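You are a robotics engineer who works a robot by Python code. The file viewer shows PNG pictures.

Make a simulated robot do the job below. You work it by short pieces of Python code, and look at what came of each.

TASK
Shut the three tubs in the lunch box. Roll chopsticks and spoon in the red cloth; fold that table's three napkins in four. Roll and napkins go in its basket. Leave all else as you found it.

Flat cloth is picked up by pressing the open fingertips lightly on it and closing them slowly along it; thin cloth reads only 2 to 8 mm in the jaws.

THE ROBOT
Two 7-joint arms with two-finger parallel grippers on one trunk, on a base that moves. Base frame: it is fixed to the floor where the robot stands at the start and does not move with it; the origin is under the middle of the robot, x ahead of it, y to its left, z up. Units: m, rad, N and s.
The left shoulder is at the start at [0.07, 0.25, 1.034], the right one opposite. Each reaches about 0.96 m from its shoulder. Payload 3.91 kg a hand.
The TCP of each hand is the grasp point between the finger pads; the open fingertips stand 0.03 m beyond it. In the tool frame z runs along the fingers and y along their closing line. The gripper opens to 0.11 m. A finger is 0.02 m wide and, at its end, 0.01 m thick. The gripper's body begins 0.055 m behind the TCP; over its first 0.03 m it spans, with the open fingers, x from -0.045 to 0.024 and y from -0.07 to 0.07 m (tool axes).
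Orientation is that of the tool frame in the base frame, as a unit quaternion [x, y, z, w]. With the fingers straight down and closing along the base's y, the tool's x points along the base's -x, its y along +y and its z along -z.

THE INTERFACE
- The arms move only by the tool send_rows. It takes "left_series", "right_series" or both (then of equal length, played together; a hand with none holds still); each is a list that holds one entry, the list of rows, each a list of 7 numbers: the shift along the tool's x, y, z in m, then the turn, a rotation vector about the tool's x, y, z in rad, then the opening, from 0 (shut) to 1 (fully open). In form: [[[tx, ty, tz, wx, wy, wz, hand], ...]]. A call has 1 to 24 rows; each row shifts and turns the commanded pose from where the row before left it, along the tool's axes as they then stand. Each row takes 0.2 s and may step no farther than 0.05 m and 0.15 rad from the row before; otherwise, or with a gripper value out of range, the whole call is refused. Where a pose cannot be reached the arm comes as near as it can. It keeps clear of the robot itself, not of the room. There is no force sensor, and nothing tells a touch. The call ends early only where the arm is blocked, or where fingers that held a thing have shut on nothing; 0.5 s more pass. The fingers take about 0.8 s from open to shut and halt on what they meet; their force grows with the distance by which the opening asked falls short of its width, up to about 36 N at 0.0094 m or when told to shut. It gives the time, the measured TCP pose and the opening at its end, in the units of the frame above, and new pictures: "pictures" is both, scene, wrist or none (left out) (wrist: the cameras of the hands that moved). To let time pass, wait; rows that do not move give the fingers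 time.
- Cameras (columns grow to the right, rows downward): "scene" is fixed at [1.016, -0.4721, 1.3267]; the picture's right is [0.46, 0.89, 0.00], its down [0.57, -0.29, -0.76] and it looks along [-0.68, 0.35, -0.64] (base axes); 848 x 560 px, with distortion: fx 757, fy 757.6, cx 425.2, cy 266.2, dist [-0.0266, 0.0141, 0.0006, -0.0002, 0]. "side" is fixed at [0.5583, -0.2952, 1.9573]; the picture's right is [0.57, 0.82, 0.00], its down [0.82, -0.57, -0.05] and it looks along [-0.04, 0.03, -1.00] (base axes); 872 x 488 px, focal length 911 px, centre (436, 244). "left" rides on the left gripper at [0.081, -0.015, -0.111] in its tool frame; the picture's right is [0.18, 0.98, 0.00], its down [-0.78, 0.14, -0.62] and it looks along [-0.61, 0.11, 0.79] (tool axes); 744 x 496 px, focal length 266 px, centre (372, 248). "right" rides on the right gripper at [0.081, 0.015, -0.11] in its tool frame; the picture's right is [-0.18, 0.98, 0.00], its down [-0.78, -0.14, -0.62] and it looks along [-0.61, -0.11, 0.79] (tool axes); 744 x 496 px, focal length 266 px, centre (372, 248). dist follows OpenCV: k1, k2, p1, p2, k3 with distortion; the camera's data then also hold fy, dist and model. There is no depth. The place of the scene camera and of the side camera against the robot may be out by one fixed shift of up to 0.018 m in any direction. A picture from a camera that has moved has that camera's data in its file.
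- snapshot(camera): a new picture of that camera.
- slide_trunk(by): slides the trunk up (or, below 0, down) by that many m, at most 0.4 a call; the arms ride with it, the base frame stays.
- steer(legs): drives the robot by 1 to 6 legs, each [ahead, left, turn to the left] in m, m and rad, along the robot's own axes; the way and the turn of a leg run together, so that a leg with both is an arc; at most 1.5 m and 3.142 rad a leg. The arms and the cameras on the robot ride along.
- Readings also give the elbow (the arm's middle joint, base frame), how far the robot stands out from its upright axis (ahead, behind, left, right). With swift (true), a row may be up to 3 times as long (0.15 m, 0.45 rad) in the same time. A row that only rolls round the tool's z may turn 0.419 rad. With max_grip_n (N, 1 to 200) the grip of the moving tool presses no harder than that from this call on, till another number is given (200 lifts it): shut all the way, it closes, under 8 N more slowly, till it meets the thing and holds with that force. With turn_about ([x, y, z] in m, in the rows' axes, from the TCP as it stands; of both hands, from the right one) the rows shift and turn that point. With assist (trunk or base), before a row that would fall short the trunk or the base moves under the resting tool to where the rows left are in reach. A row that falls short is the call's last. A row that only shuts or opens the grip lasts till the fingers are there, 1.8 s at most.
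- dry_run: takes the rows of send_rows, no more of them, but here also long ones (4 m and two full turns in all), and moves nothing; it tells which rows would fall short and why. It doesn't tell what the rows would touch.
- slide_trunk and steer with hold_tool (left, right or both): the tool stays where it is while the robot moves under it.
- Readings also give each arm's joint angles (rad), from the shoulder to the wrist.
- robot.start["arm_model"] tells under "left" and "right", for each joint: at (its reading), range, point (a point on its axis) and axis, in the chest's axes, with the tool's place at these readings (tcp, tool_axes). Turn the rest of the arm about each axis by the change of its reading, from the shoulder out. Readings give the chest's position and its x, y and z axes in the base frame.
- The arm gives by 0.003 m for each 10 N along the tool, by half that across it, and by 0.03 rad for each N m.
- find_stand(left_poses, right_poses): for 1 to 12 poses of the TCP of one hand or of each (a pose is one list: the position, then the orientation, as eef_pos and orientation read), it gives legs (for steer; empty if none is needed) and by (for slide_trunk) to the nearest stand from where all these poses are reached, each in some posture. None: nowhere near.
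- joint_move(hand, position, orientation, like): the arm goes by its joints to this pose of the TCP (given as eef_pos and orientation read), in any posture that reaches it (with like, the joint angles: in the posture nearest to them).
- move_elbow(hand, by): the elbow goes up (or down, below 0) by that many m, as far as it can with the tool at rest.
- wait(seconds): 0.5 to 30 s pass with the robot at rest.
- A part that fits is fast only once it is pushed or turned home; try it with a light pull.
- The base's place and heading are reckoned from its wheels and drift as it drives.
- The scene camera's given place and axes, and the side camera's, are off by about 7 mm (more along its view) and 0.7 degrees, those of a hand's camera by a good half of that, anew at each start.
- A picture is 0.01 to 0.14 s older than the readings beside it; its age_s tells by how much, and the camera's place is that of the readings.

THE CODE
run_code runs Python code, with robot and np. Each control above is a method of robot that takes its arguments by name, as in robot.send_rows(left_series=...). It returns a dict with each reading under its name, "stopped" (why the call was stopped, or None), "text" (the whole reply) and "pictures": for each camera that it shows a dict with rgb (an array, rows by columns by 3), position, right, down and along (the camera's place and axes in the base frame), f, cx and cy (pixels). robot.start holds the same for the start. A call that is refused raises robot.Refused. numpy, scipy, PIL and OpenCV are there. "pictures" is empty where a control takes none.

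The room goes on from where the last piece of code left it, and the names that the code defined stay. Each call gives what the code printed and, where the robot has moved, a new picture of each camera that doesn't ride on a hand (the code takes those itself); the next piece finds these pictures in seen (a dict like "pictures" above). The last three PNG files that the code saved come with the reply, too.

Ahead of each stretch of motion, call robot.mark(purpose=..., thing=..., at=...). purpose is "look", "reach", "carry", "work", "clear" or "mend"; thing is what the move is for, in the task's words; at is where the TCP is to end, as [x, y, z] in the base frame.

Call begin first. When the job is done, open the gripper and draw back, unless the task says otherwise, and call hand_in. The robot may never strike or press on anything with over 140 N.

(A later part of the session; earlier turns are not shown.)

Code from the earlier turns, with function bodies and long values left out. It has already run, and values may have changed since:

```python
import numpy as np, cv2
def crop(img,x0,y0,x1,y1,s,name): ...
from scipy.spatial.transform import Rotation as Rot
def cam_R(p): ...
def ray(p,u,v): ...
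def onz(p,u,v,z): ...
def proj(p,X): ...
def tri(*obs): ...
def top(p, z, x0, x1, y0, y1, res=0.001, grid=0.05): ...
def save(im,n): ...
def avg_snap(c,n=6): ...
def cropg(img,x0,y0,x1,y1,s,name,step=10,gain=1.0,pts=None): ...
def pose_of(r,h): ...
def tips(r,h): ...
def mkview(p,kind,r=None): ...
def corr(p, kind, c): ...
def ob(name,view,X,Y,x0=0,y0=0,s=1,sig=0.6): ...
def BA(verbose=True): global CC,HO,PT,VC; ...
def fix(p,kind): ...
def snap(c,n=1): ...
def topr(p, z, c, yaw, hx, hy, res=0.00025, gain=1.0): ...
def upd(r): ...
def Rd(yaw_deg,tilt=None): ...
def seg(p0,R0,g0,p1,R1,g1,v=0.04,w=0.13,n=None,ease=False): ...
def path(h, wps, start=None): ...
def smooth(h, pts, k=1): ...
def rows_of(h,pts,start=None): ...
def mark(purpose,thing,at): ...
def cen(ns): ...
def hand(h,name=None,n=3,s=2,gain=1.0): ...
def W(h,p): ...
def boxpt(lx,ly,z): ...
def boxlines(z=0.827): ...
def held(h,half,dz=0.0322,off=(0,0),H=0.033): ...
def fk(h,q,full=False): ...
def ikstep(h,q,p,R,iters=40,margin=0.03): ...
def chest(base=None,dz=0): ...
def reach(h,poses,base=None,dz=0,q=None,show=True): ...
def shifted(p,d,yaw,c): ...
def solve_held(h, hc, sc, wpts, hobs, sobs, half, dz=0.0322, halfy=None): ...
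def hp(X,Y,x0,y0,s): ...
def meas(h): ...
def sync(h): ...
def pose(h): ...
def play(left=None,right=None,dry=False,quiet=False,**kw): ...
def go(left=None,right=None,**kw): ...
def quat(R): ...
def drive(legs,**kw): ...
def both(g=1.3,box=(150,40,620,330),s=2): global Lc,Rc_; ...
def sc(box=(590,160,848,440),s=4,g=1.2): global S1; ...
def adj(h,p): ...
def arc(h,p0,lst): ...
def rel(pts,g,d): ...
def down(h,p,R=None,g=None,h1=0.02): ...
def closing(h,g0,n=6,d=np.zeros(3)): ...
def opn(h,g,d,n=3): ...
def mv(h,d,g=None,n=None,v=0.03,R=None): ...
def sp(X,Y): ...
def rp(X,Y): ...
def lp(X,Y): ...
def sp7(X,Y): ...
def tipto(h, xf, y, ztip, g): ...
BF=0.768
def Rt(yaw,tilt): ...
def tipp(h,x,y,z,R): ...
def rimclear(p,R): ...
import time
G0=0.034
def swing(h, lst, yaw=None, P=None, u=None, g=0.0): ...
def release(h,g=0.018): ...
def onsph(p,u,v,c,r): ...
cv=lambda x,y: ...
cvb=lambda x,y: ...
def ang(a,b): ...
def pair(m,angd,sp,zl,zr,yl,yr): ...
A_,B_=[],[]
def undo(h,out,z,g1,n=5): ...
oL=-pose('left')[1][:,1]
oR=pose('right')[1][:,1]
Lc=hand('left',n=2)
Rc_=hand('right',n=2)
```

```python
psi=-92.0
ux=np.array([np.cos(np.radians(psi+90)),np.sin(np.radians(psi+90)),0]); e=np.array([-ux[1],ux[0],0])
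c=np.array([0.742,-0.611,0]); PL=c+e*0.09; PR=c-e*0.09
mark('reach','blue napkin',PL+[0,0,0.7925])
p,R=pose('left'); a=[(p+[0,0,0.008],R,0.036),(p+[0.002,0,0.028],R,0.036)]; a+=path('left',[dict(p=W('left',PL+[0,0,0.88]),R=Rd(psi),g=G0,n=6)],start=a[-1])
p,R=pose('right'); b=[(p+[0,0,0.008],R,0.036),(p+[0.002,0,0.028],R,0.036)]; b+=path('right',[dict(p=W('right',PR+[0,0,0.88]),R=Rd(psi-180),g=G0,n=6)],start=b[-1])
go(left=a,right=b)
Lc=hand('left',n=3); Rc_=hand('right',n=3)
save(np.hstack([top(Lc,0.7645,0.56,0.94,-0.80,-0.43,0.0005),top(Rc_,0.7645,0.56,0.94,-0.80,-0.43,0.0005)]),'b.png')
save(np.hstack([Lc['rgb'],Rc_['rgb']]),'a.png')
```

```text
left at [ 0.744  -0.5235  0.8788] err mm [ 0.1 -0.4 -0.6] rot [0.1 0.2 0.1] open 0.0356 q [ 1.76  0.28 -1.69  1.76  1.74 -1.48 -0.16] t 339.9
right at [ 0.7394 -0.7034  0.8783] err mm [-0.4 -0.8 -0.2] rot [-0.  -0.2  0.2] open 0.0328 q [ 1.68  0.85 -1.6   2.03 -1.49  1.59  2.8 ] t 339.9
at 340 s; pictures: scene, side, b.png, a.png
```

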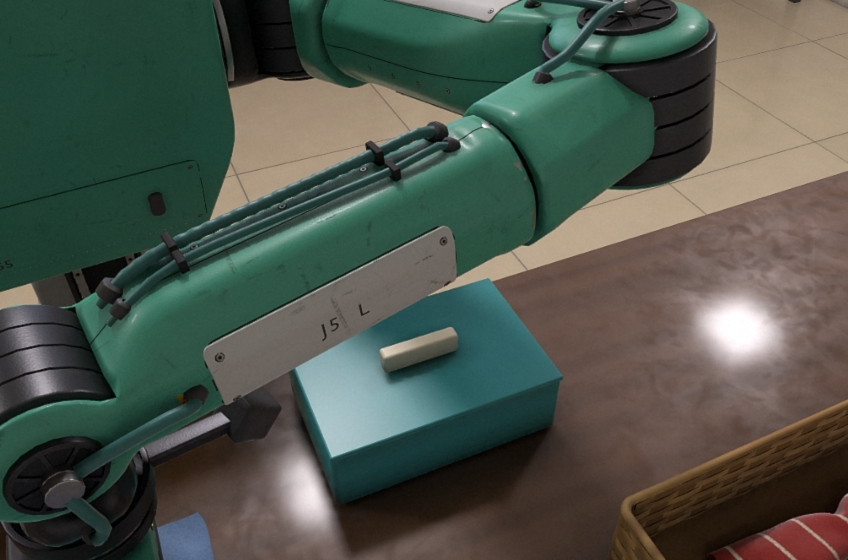

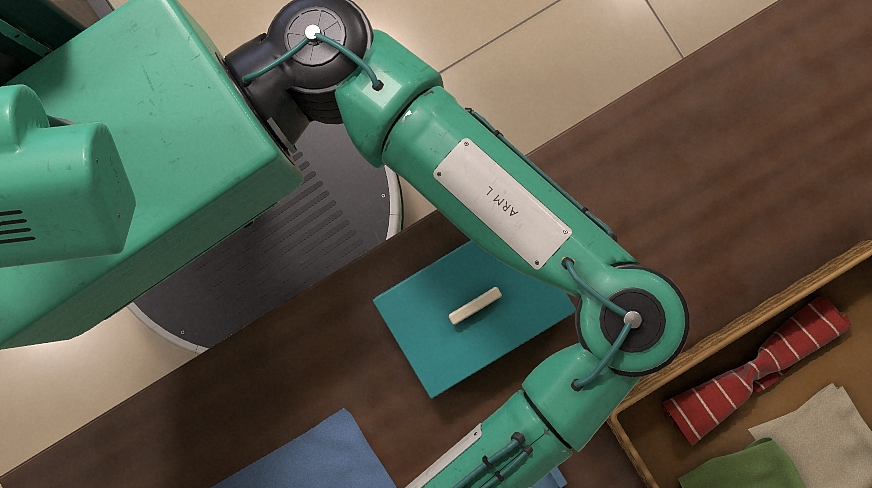

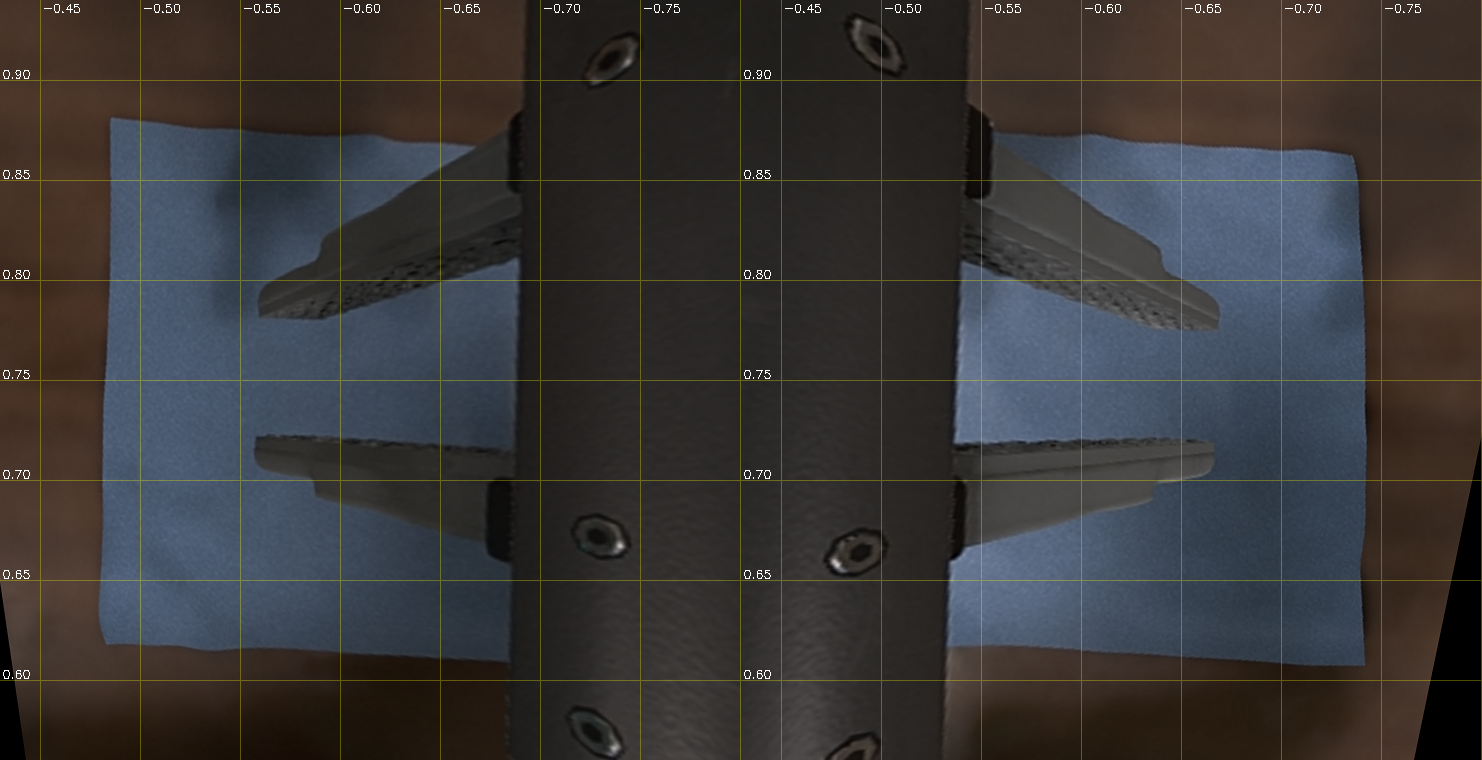

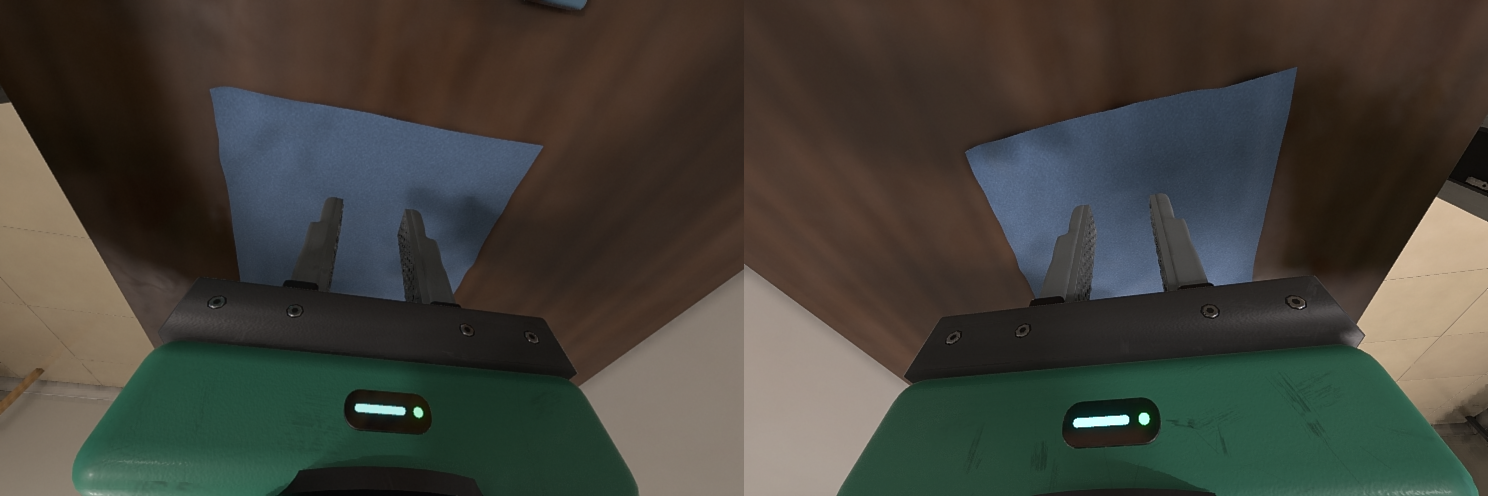

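```python
PL=np.array([0.745,-0.521,0.7922]); PR=np.array([0.735,-0.701,0.7918]); psi=-92.8
ux=np.array([np.cos(np.radians(psi+90)),np.sin(np.radians(psi+90)),0]); e=np.array([-ux[1],ux[0],0])
go(left=down('left',W('left',PL),R=Rd(psi)),right=down('right',W('right',PR),R=Rd(psi-180)))
mark('work','blue napkin',PL)
play(left=closing('left',G0,7,e*0.007),right=closing('right',G0,7,e*0.007))
both(box=(100,0,680,330),s=1.4)
save(np.hstack([top(Lc,0.7645,0.56,0.94,-0.80,-0.43,0.0008),top(Rc_,0.7645,0.56,0.94,-0.80,-0.43,0.0008)]),'b.png')
```

```text
left at [ 0.7429 -0.5233  0.7951] err mm [-0.9 -0.3  3.5] rot [ 0.1 -0.2  0. ] open 0.0332 q [ 1.64  0.27 -1.78  1.76  1.6  -1.37 -0.15] t 341.5
right at [ 0.7359 -0.7029  0.7936] err mm [-0.1 -0.2  3.3] rot [ 0.1 -0.4  0.2] open 0.0328 q [ 1.55  0.85 -1.69  2.04 -1.65  1.46  2.82] t 341.5
left at [ 0.7434 -0.517   0.7952] err mm [-0.7 -1.   3.6] rot [-0.1 -0.4  0. ] open 0.0016 q [ 1.64  0.29 -1.78  1.77  1.59 -1.36 -0.16] t 343.1
right at [ 0.7367 -0.6967  0.7936] err mm [ 0.4 -1.   3.3] rot [ 0.2 -0.1  0.2] open 0.002 q [ 1.55  0.83 -1.68  2.03 -1.64  1.46  2.83] t 343.1
at 343 s; pictures: scene, side, a.png, b.png
```

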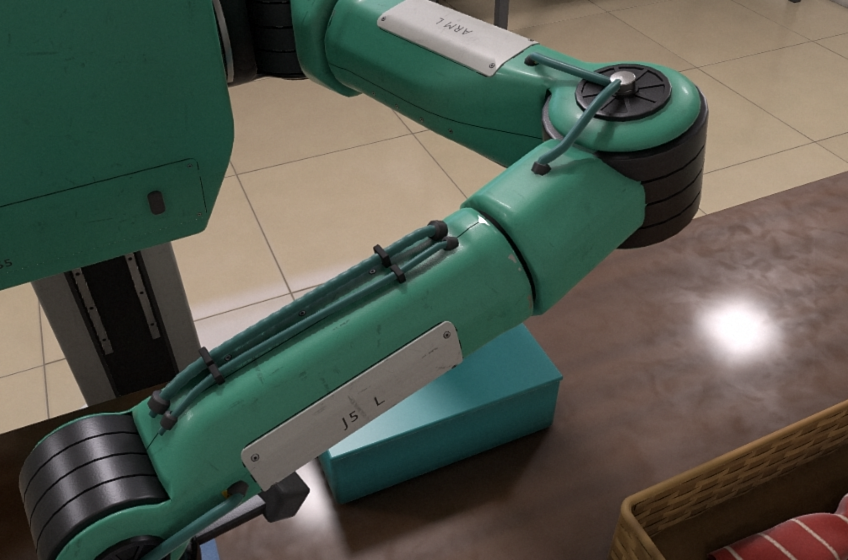

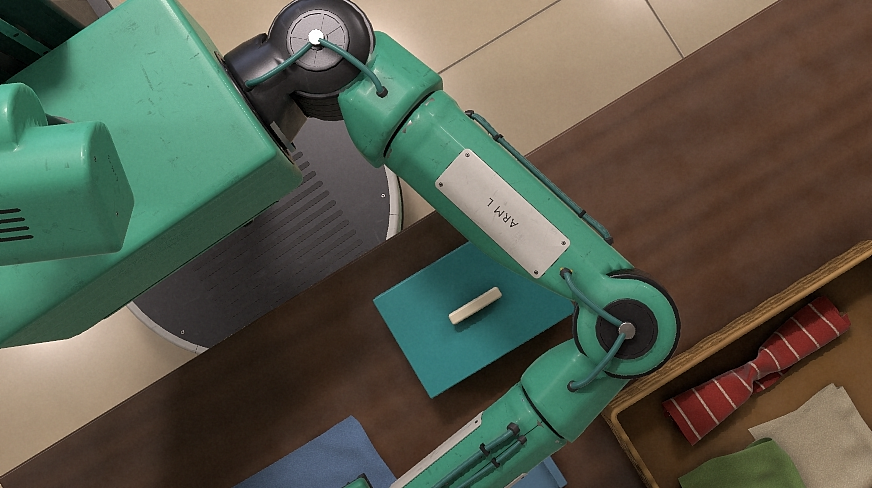

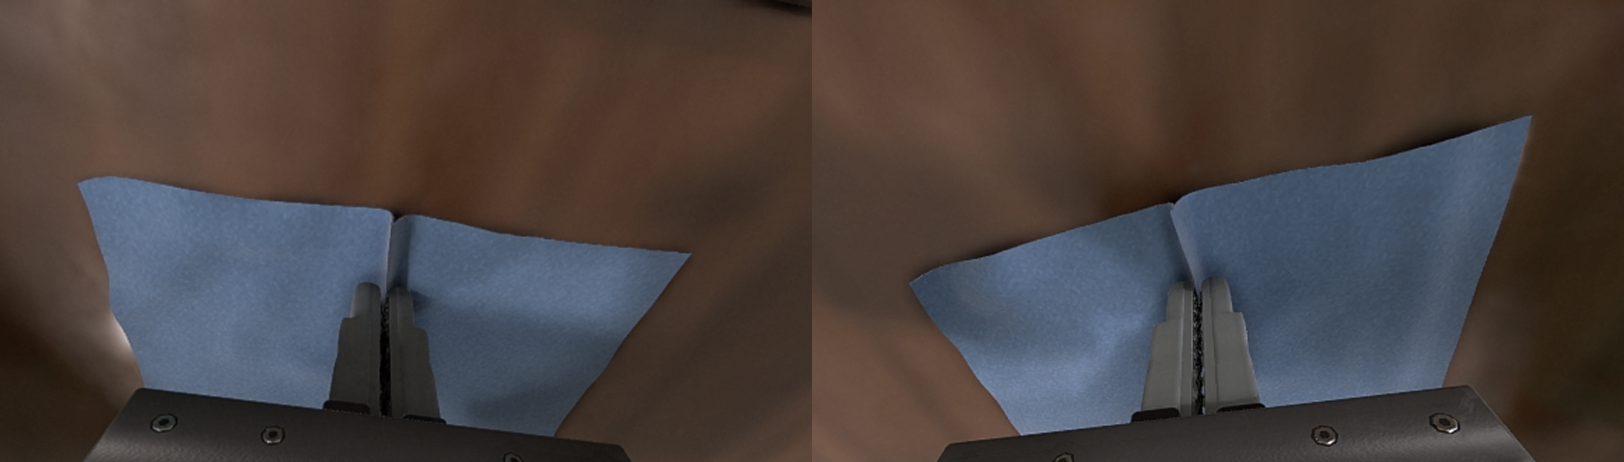

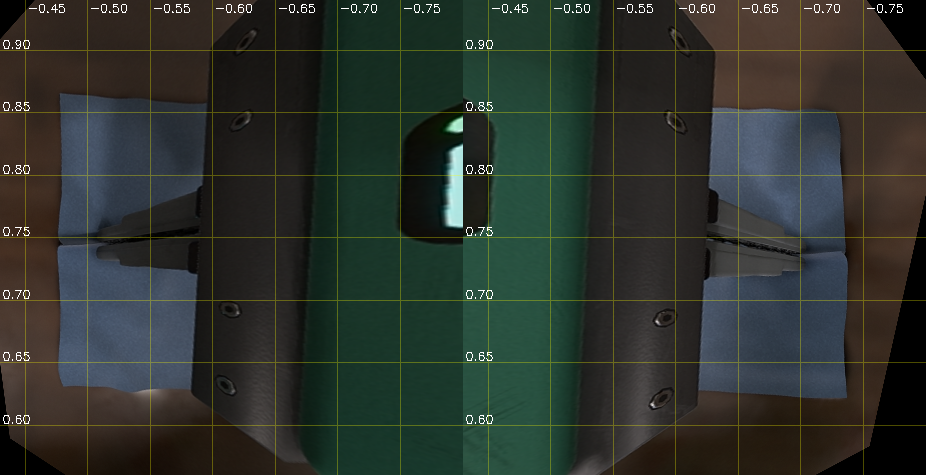

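```python
P0={h:pose(h)[0].copy() for h in('left','right')}
up=[(0,0.007,0),(-0.001,0.022,0),(-0.003,0.043,0),(-0.009,0.068,0),(-0.017,0.093,0),(-0.024,0.113,0),(-0.029,0.127,0),(-0.031,0.133,0),(-0.030,0.133,0)]
lay=[(a_-0.03,b_*0.965+0.0005,t) for a_,b_,t in [(0.006,0.131,0),(0.018,0.122,-2),(0.035,0.112,-6),(0.054,0.100,-11),(0.073,0.086,-17),(0.092,0.070,-23),(0.109,0.053,-28),(0.124,0.037,-32),(0.136,0.024,-35),(0.144,0.017,-36),(0.149,0.0145,-36)]]
a=swing('left',up+lay,u=ux); b=swing('right',up+lay,u=ux,yaw=psi-180)
mark('work','blue napkin',a[-1][0])
go(left=a,right=b)
both(box=(100,0,680,330),s=1.4)
save(np.hstack([top(Lc,0.7645,0.66,0.94,-0.80,-0.43,0.0006),top(Rc_,0.7645,0.66,0.94,-0.80,-0.43,0.0006)]),'b.png')
```

```text
left at [ 0.8809 -0.5228  0.8003] err mm [ 0.3 -0.1 -0.1] rot [-0.1  0.1  0. ] open 0.002 q [ 1.5  -0.11 -1.71  0.57  2.02 -1.95 -0.9 ] t 347.6
right at [ 0.8724 -0.7028  0.7993] err mm [-0.4 -0.4  0.2] rot [ 0.2 -0.3  0.2] open 0.002 q [ 1.53  0.44 -1.73  1.05 -1.12  1.88  2.27] t 347.6
at 348 s; pictures: scene, side, a.png, b.png
```

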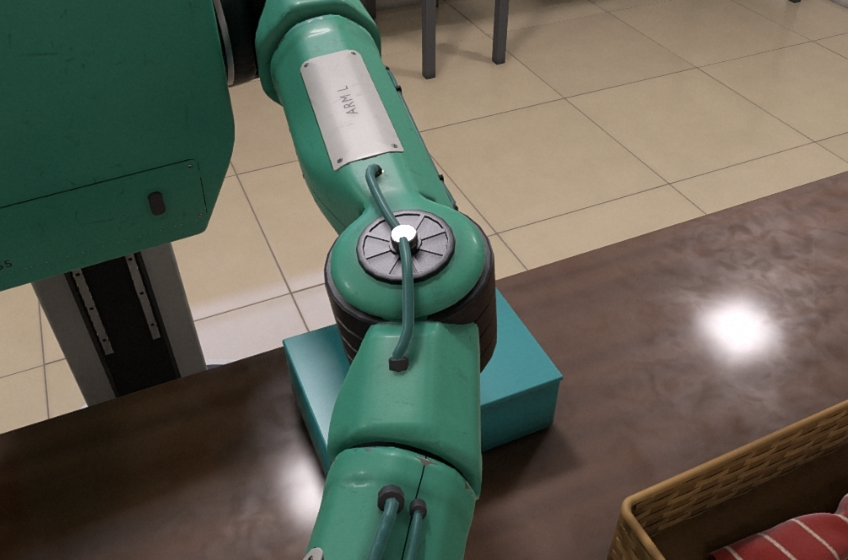

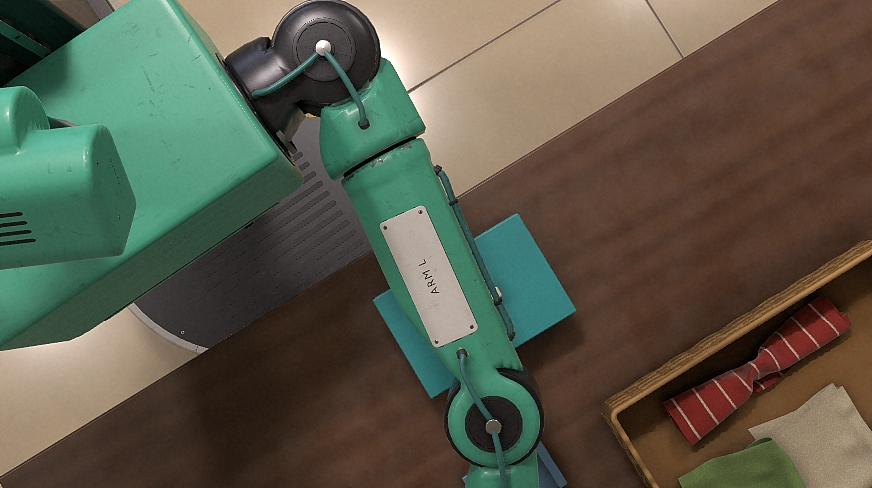

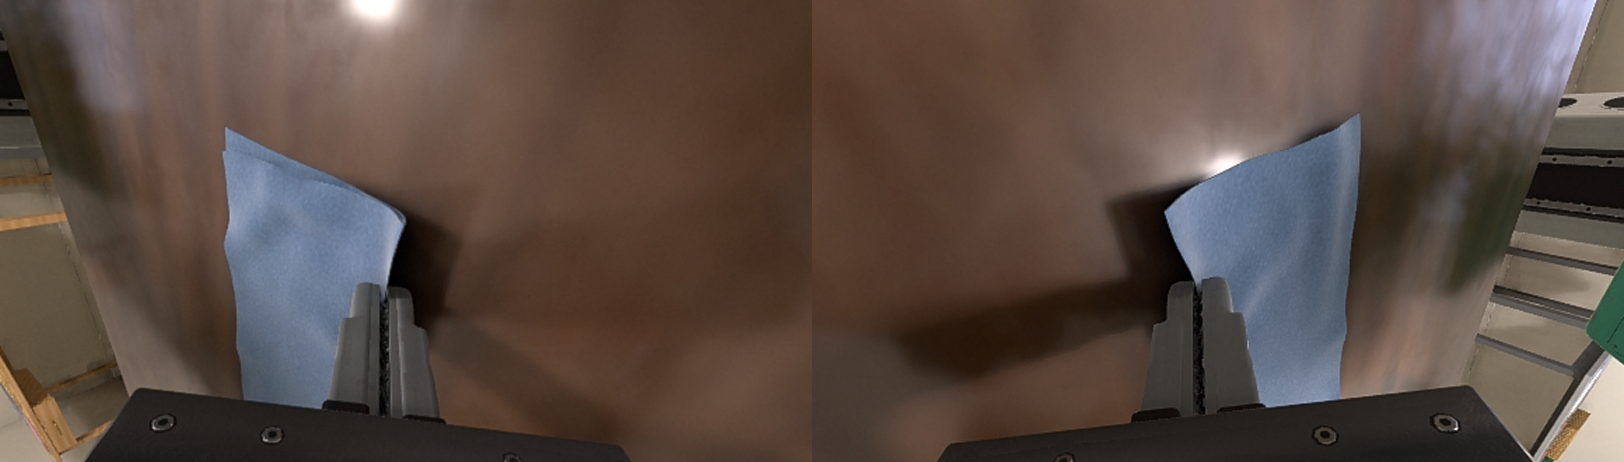

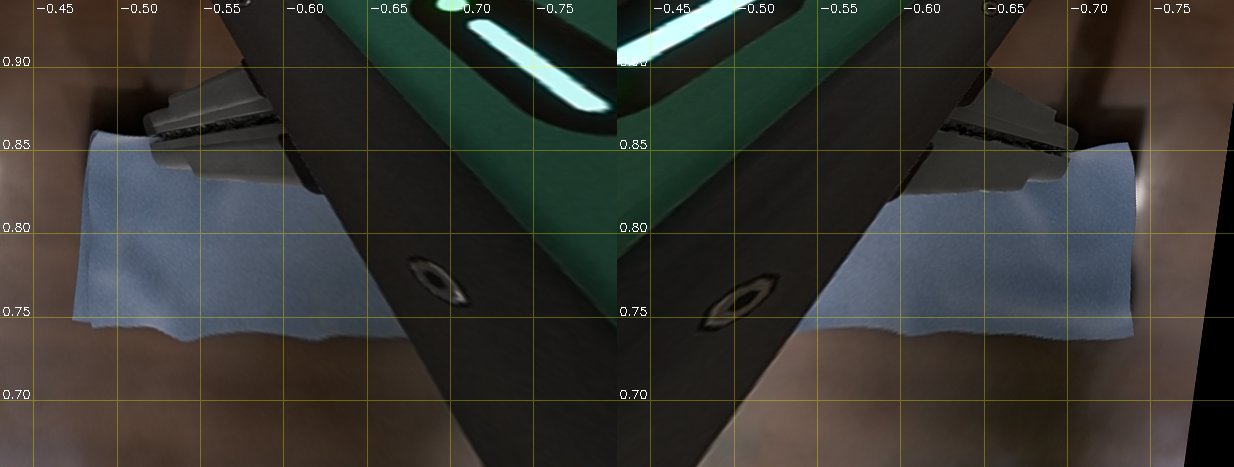

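```python
def release2(h,g=0.018):
    p,R=pose(h); b=-R[:,2]; hz=np.array([b[0],b[1],0]); hz/=np.linalg.norm(hz); ax=np.cross(hz,[0,0,1.]); tip=p+R[:,2]*0.03; out=[]
    for d,z,t,gg in[(0.001,0.0015,0,0.6),(0.003,0.004,1,1),(0.009,0.009,4,1),(0.019,0.021,10,1),(0.026,0.042,17,1)]:
        Rn=Rot.from_rotvec(ax*np.radians(t)).as_matrix()@R; out.append((tip+hz*d+[0,0,z]-Rn[:,2]*0.03,Rn,g*gg))
    return out
a=release2('left'); b=release2('right'); print(a[-1][1][:,2])
G2=0.066
a+=path('left',[dict(p=W('left',[0.87,-0.55,0.885]),R=Rd(-72),n=4),dict(p=W('left',[0.808,-0.608,0.89]),R=Rd(-2),g=G2,n=10)],start=a[-1])
b+=path('right',[dict(p=W('right',[0.87,-0.80,0.90]),R=Rd(-268),g=0.05,n=5),dict(p=W('right',[0.83,-0.84,0.93]),n=3)],start=b[-1])
mark('clear','blue napkin',a[-1][0])
go(left=smooth('left',a),right=smooth('right',b))
Lc=hand('left',n=3); Rc_=hand('right',n=3)
save(np.hstack([cropg(Lc['rgb'],150,0,620,290,2,None,gain=1.5),cropg(Rc_['rgb'],230,110,520,400,2,None,gain=1.5)]),'a.png')
save(top(Lc,0.766,0.68,0.94,-0.80,-0.43,0.0004),'b.png')
```

```text
[-0.3252  0.0159 -0.9455]
left at [ 0.8062 -0.6102  0.889 ] err mm [-0.6 -0.2 -0.4] rot [0.3 0.2 0.1] open 0.0664 q [ 1.86  0.01 -1.83  1.37  1.91 -1.39  1.24] t 351.9
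right at [ 0.8312 -0.8426  0.928 ] err mm [ 0.2 -0.9 -0.5] rot [ 0.2  0.3 -0.4] open 0.0504 q [ 1.85  0.97 -1.73  1.69 -1.4   1.62  2.26] t 351.9
at 352 s; pictures: scene, side, a.png, b.png
```

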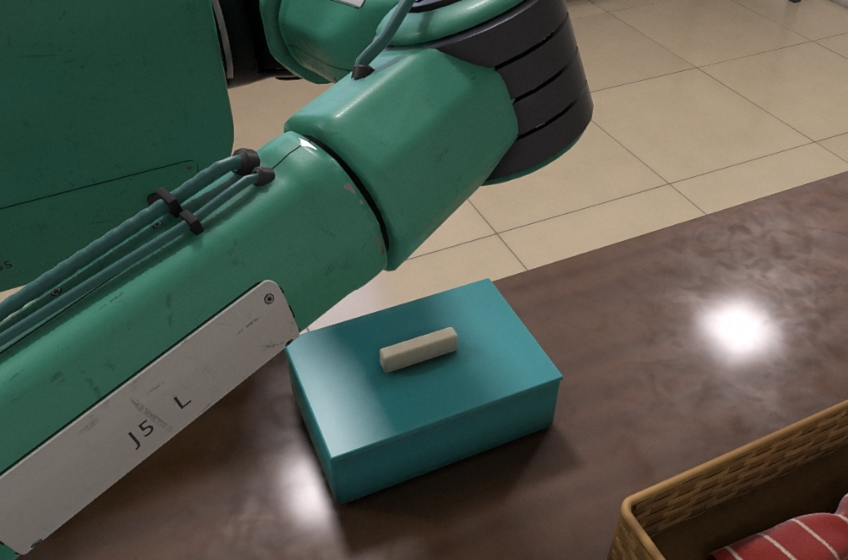

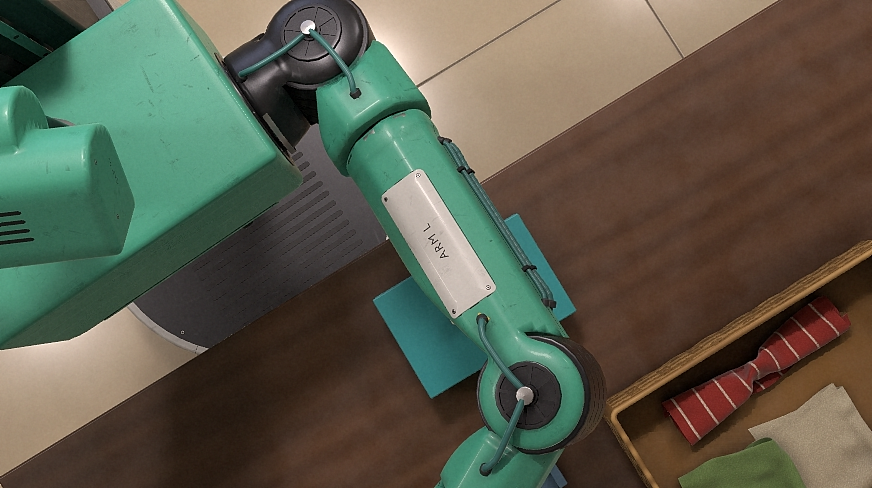

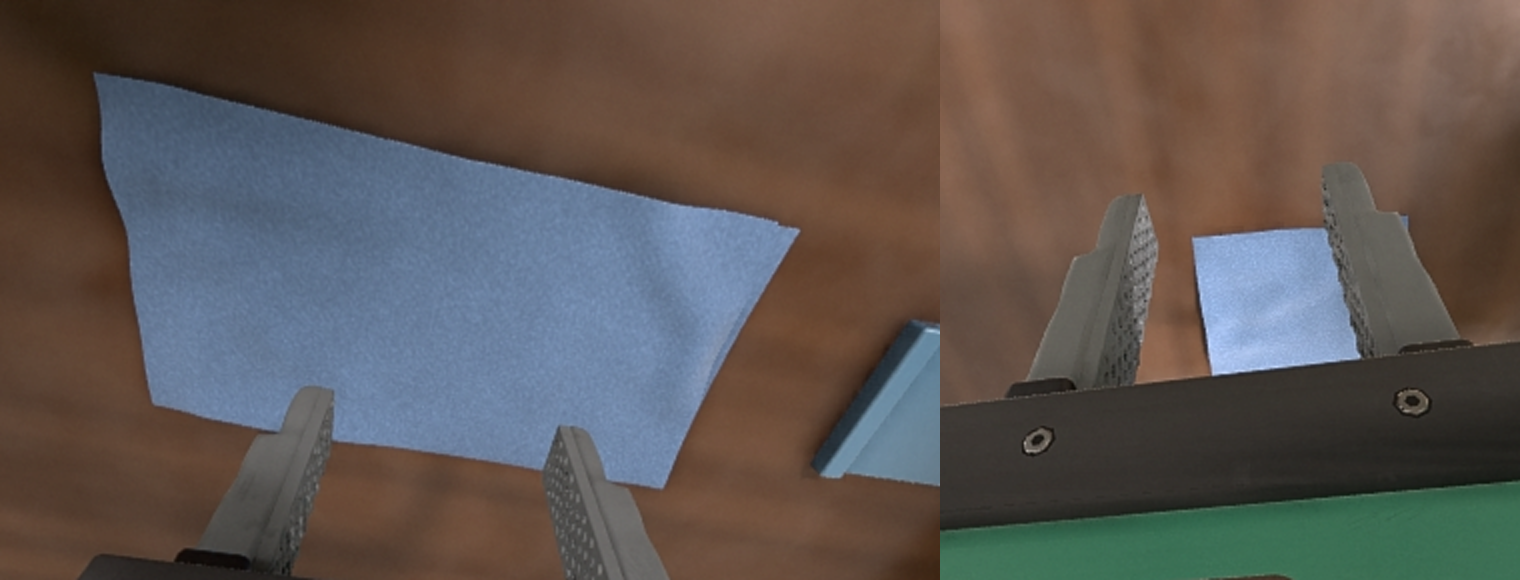

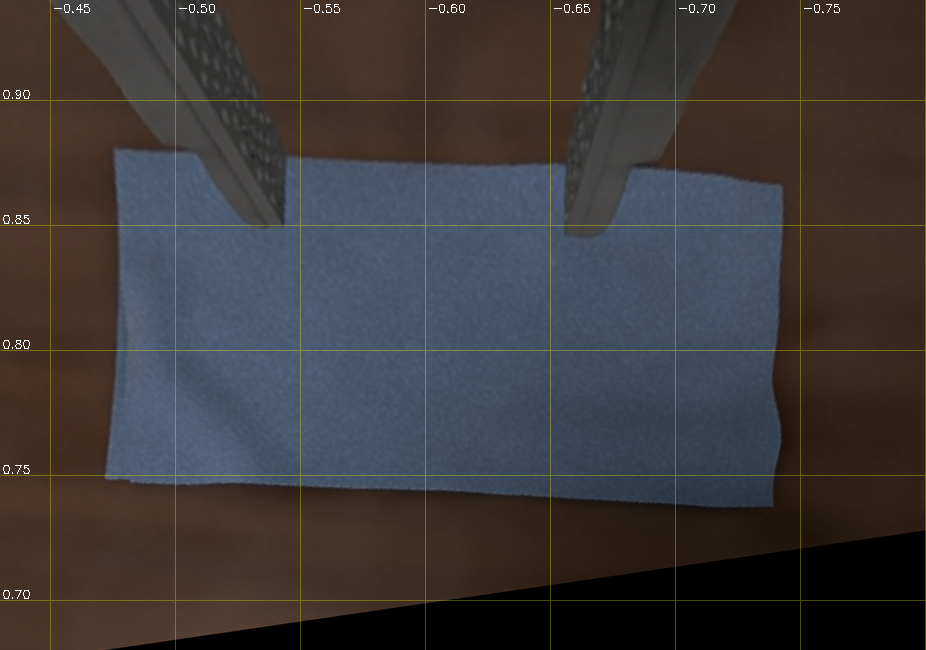

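```python
PL=np.array([0.810,-0.6085,0.7918]); G2=0.062
mark('reach','blue napkin',PL)
go(left=down('left',W('left',PL),R=Rd(-1.5),g=G2))
mark('work','blue napkin',PL)
p,R=pose('left'); N=12
play(left=[(p+np.array([0.001*(i+1),0,0.0002*max(0,i-6)]),R,G2*(1-(i+1)/N)) for i in range(N)],max_grip_n=30)
Lc=hand('left',n=3); Rc_=hand('right',n=3)
save(np.hstack([cropg(Lc['rgb'],100,0,680,310,2,None,gain=1.5),cropg(Rc_['rgb'],270,150,470,357,3,None,gain=1.3)[:620]]),'a.png')
save(top(Lc,0.766,0.68,0.94,-0.80,-0.43,0.0005),'b.png')
```

```text
left at [ 0.8081 -0.6112  0.7958] err mm [-0.7 -0.7  4.6] rot [ 0.1 -0.   0.1] open 0.0624 q [ 1.73 -0.01 -1.92  1.36  1.81 -1.27  1.27] t 353.2
left at [ 0.819  -0.6114  0.7959] err mm [-1.8 -0.9  3.7] rot [0.  0.1 0. ] open 0.0024 q [ 1.72 -0.02 -1.91  1.32  1.81 -1.28  1.24] t 356.0
at 356 s; pictures: scene, side, a.png, b.png
```

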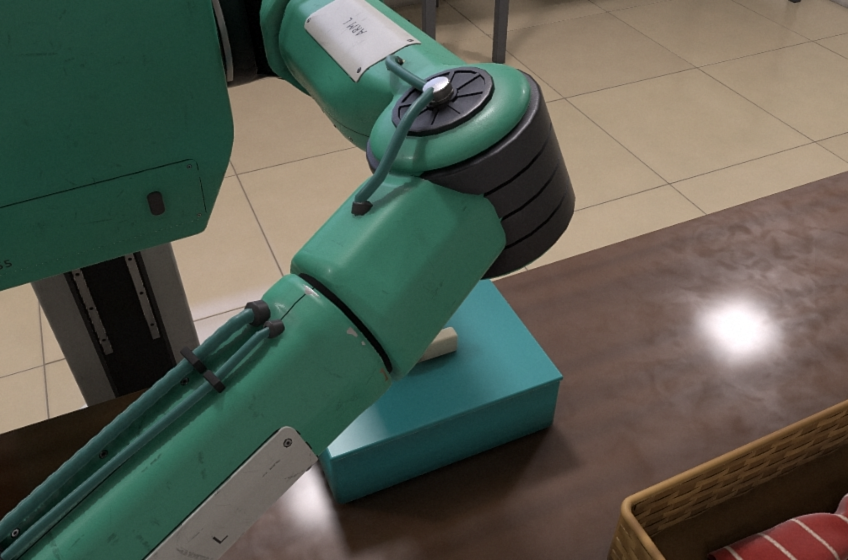

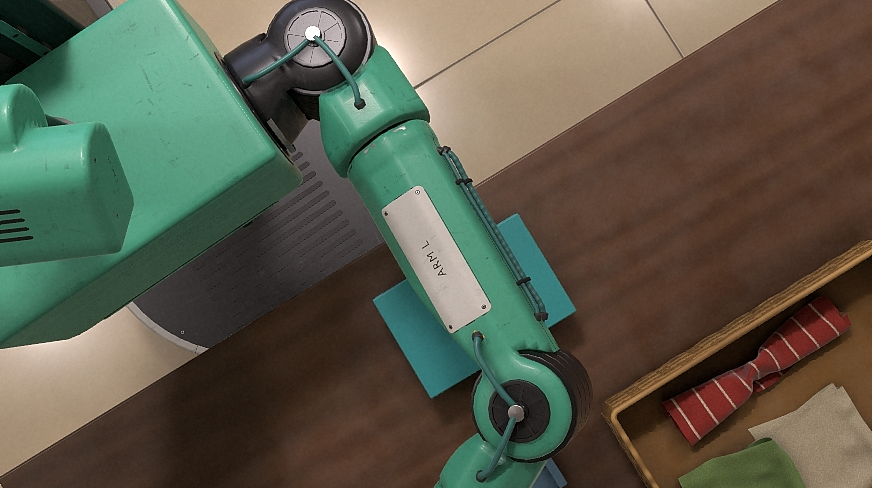

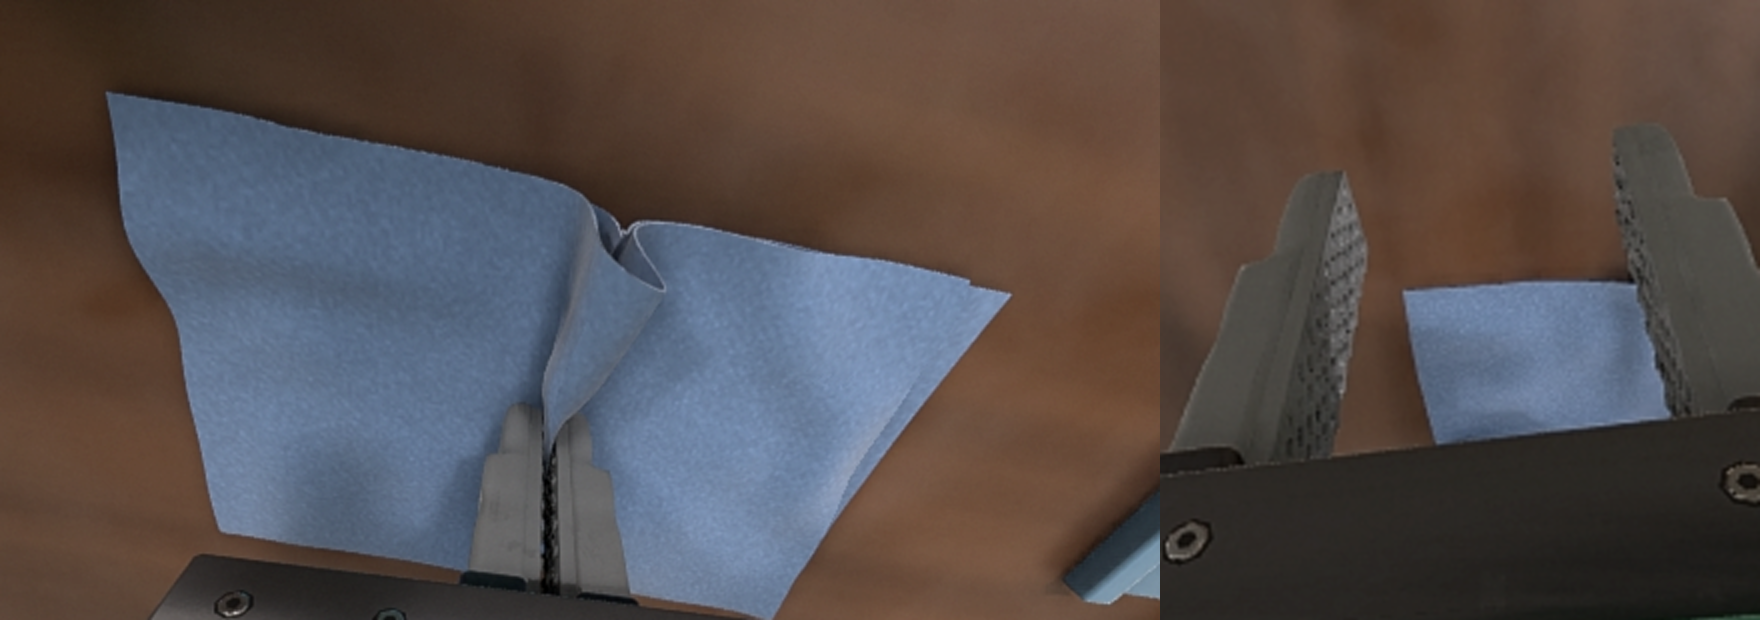

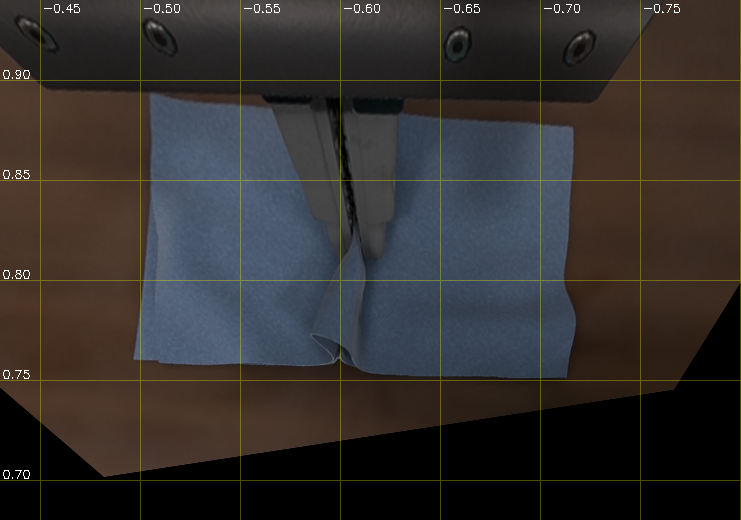

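```python
p,R=pose('left')
go(left=[(p+[0,0,z],R,0.0) for z in(0.006,0.014,0.028,0.045,0.058)])
Lc=hand('left',n=2)
cropg(Lc['rgb'],170,0,610,330,2.5,'a.png',gain=1.5)
```

```text
left at [ 0.8201 -0.6111  0.8496] err mm [-0.7 -0.6 -0.6] rot [0.1 0.1 0. ] open 0.0024 q [ 1.8  -0.   -1.86  1.33  1.87 -1.35  1.23] t 357.5
at 358 s; pictures: scene, side, a.png
```

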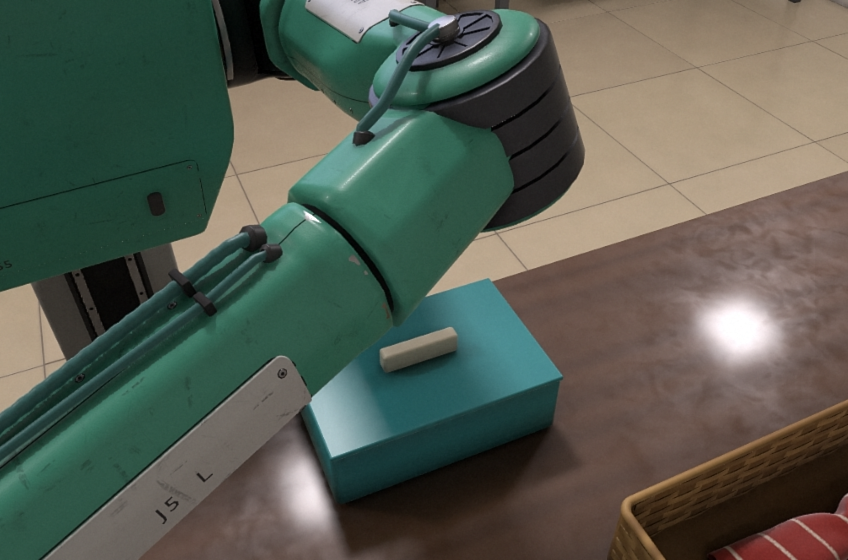

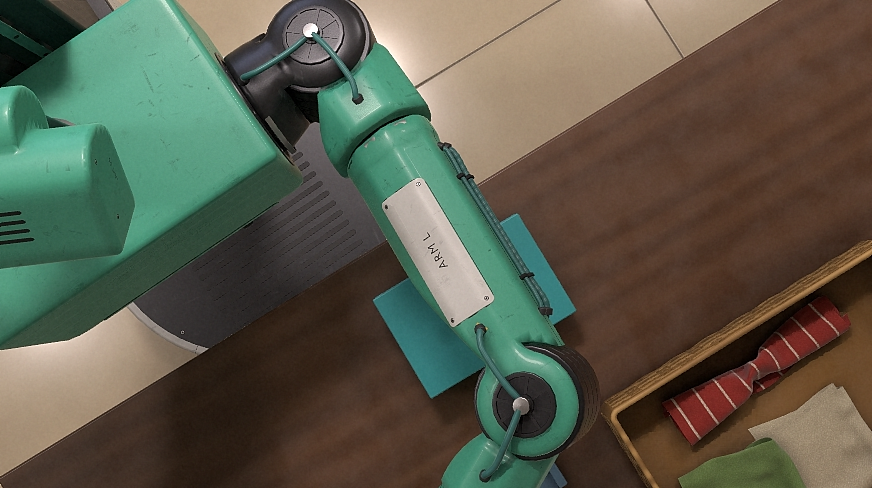

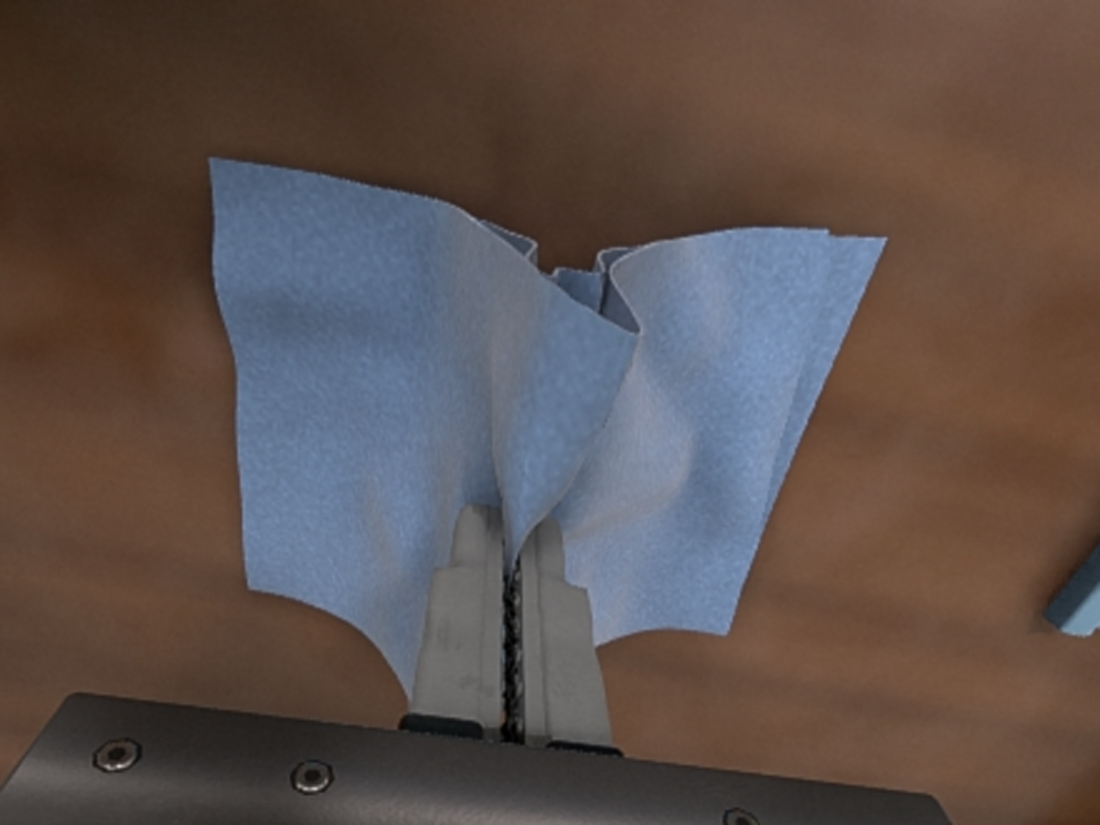

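```python
p,R=pose('left')
mark('carry','blue napkin',[1.005,0.17,0.92])
go(left=[(p+d,R,0.0) for d in([0,0,0.02],[0,0,0.045],[0.002,0.004,0.07],[0.006,0.014,0.095],[0.012,0.028,0.115],[0.016,0.038,0.125])])
time.sleep(0.5)
Lc=hand('left',n=1)
cropg(Lc['rgb'],280,70,480,270,4.5,'a.png',gain=1.6)
```

```text
left at [ 0.8359 -0.5736  0.9752] err mm [-0.9 -1.1 -0. ] rot [0.  0.1 0. ] open 0.0024 q [ 1.94  0.08 -1.76  1.3   1.97 -1.52  1.13] t 359.1
at 360 s; pictures: scene, side, a.png
```

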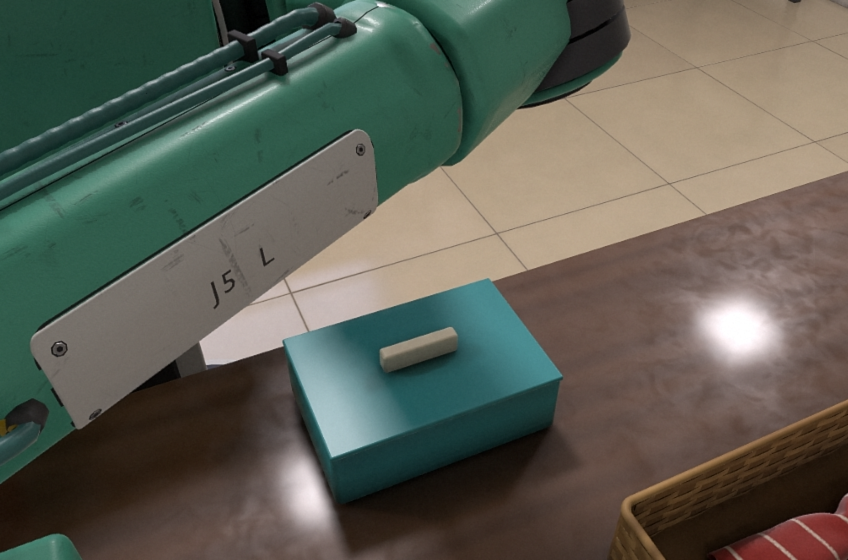

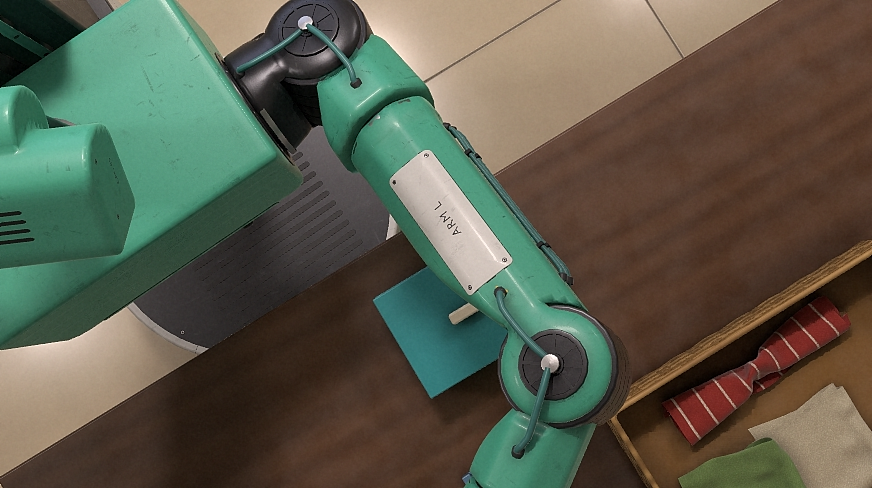

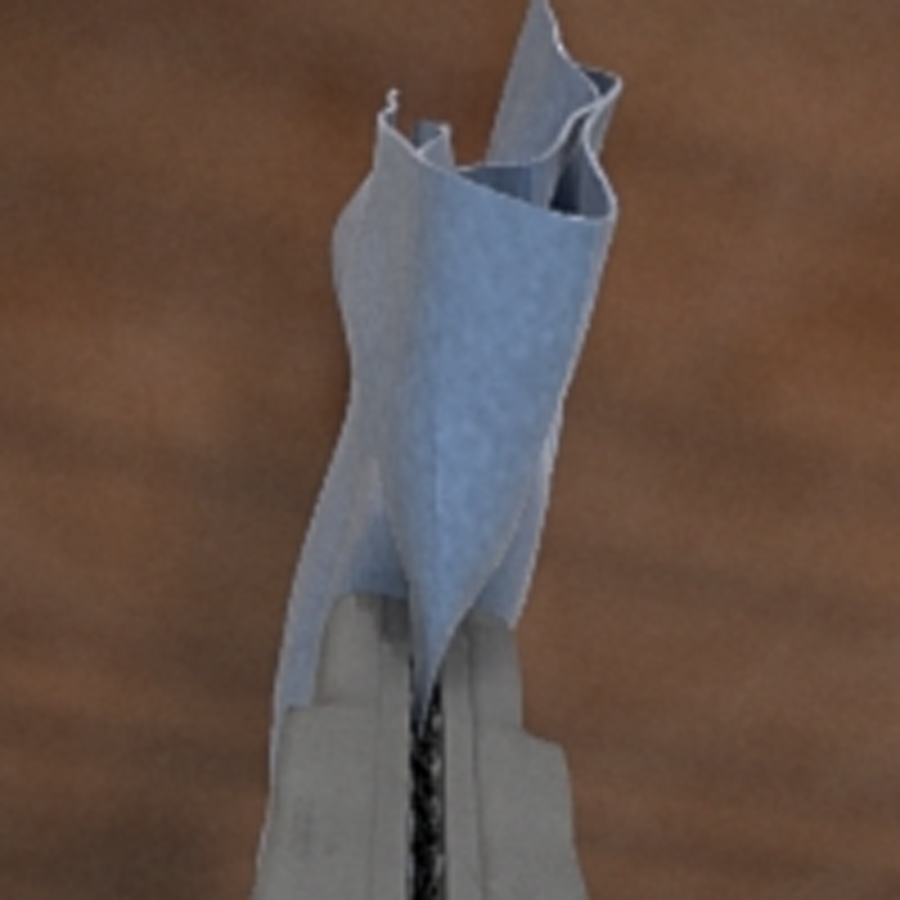

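```python
drive([[0.008,0.30,-0.013]])
R=Rd(-3.2); p=pose('left')[0]
T0=np.array([1.008,0.150,BF+0.128+0.03])
pts=path('left',[dict(p=W('left',[0.87,-0.23,1.0]),R=R,n=2),dict(p=W('left',[0.98,0.04,1.0]),n=7),dict(p=W('left',[1.005,0.13,0.975]),n=4),dict(p=W('left',T0),n=4)])
go(left=smooth('left',pts,2))
time.sleep(1.0)
Lc=hand('left',n=1)
cropg(Lc['rgb'],0,0,600,330,2,'a.png',gain=1.3); save(top(Lc,BF,0.85,1.16,-0.25,0.28,0.0006),'b.png')
```

```text
stopped None base [0.2313, -0.2134, 0.008] chest [0.2352, -0.2132, 1.0343] t 362.8
left [ 0.841  -0.2829  0.9748] 0.0024
right [ 0.8338 -0.5524  0.9276] 0.0504
left at [1.0063 0.1494 0.9251] err mm [-0.5  1.4 -0.3] rot [0.  0.2 0.2] open 0.0024 q [ 1.81  0.55 -1.86  0.86  1.83 -1.58  0.23] t 367.0
at 368 s; pictures: scene, side, a.png, b.png
```

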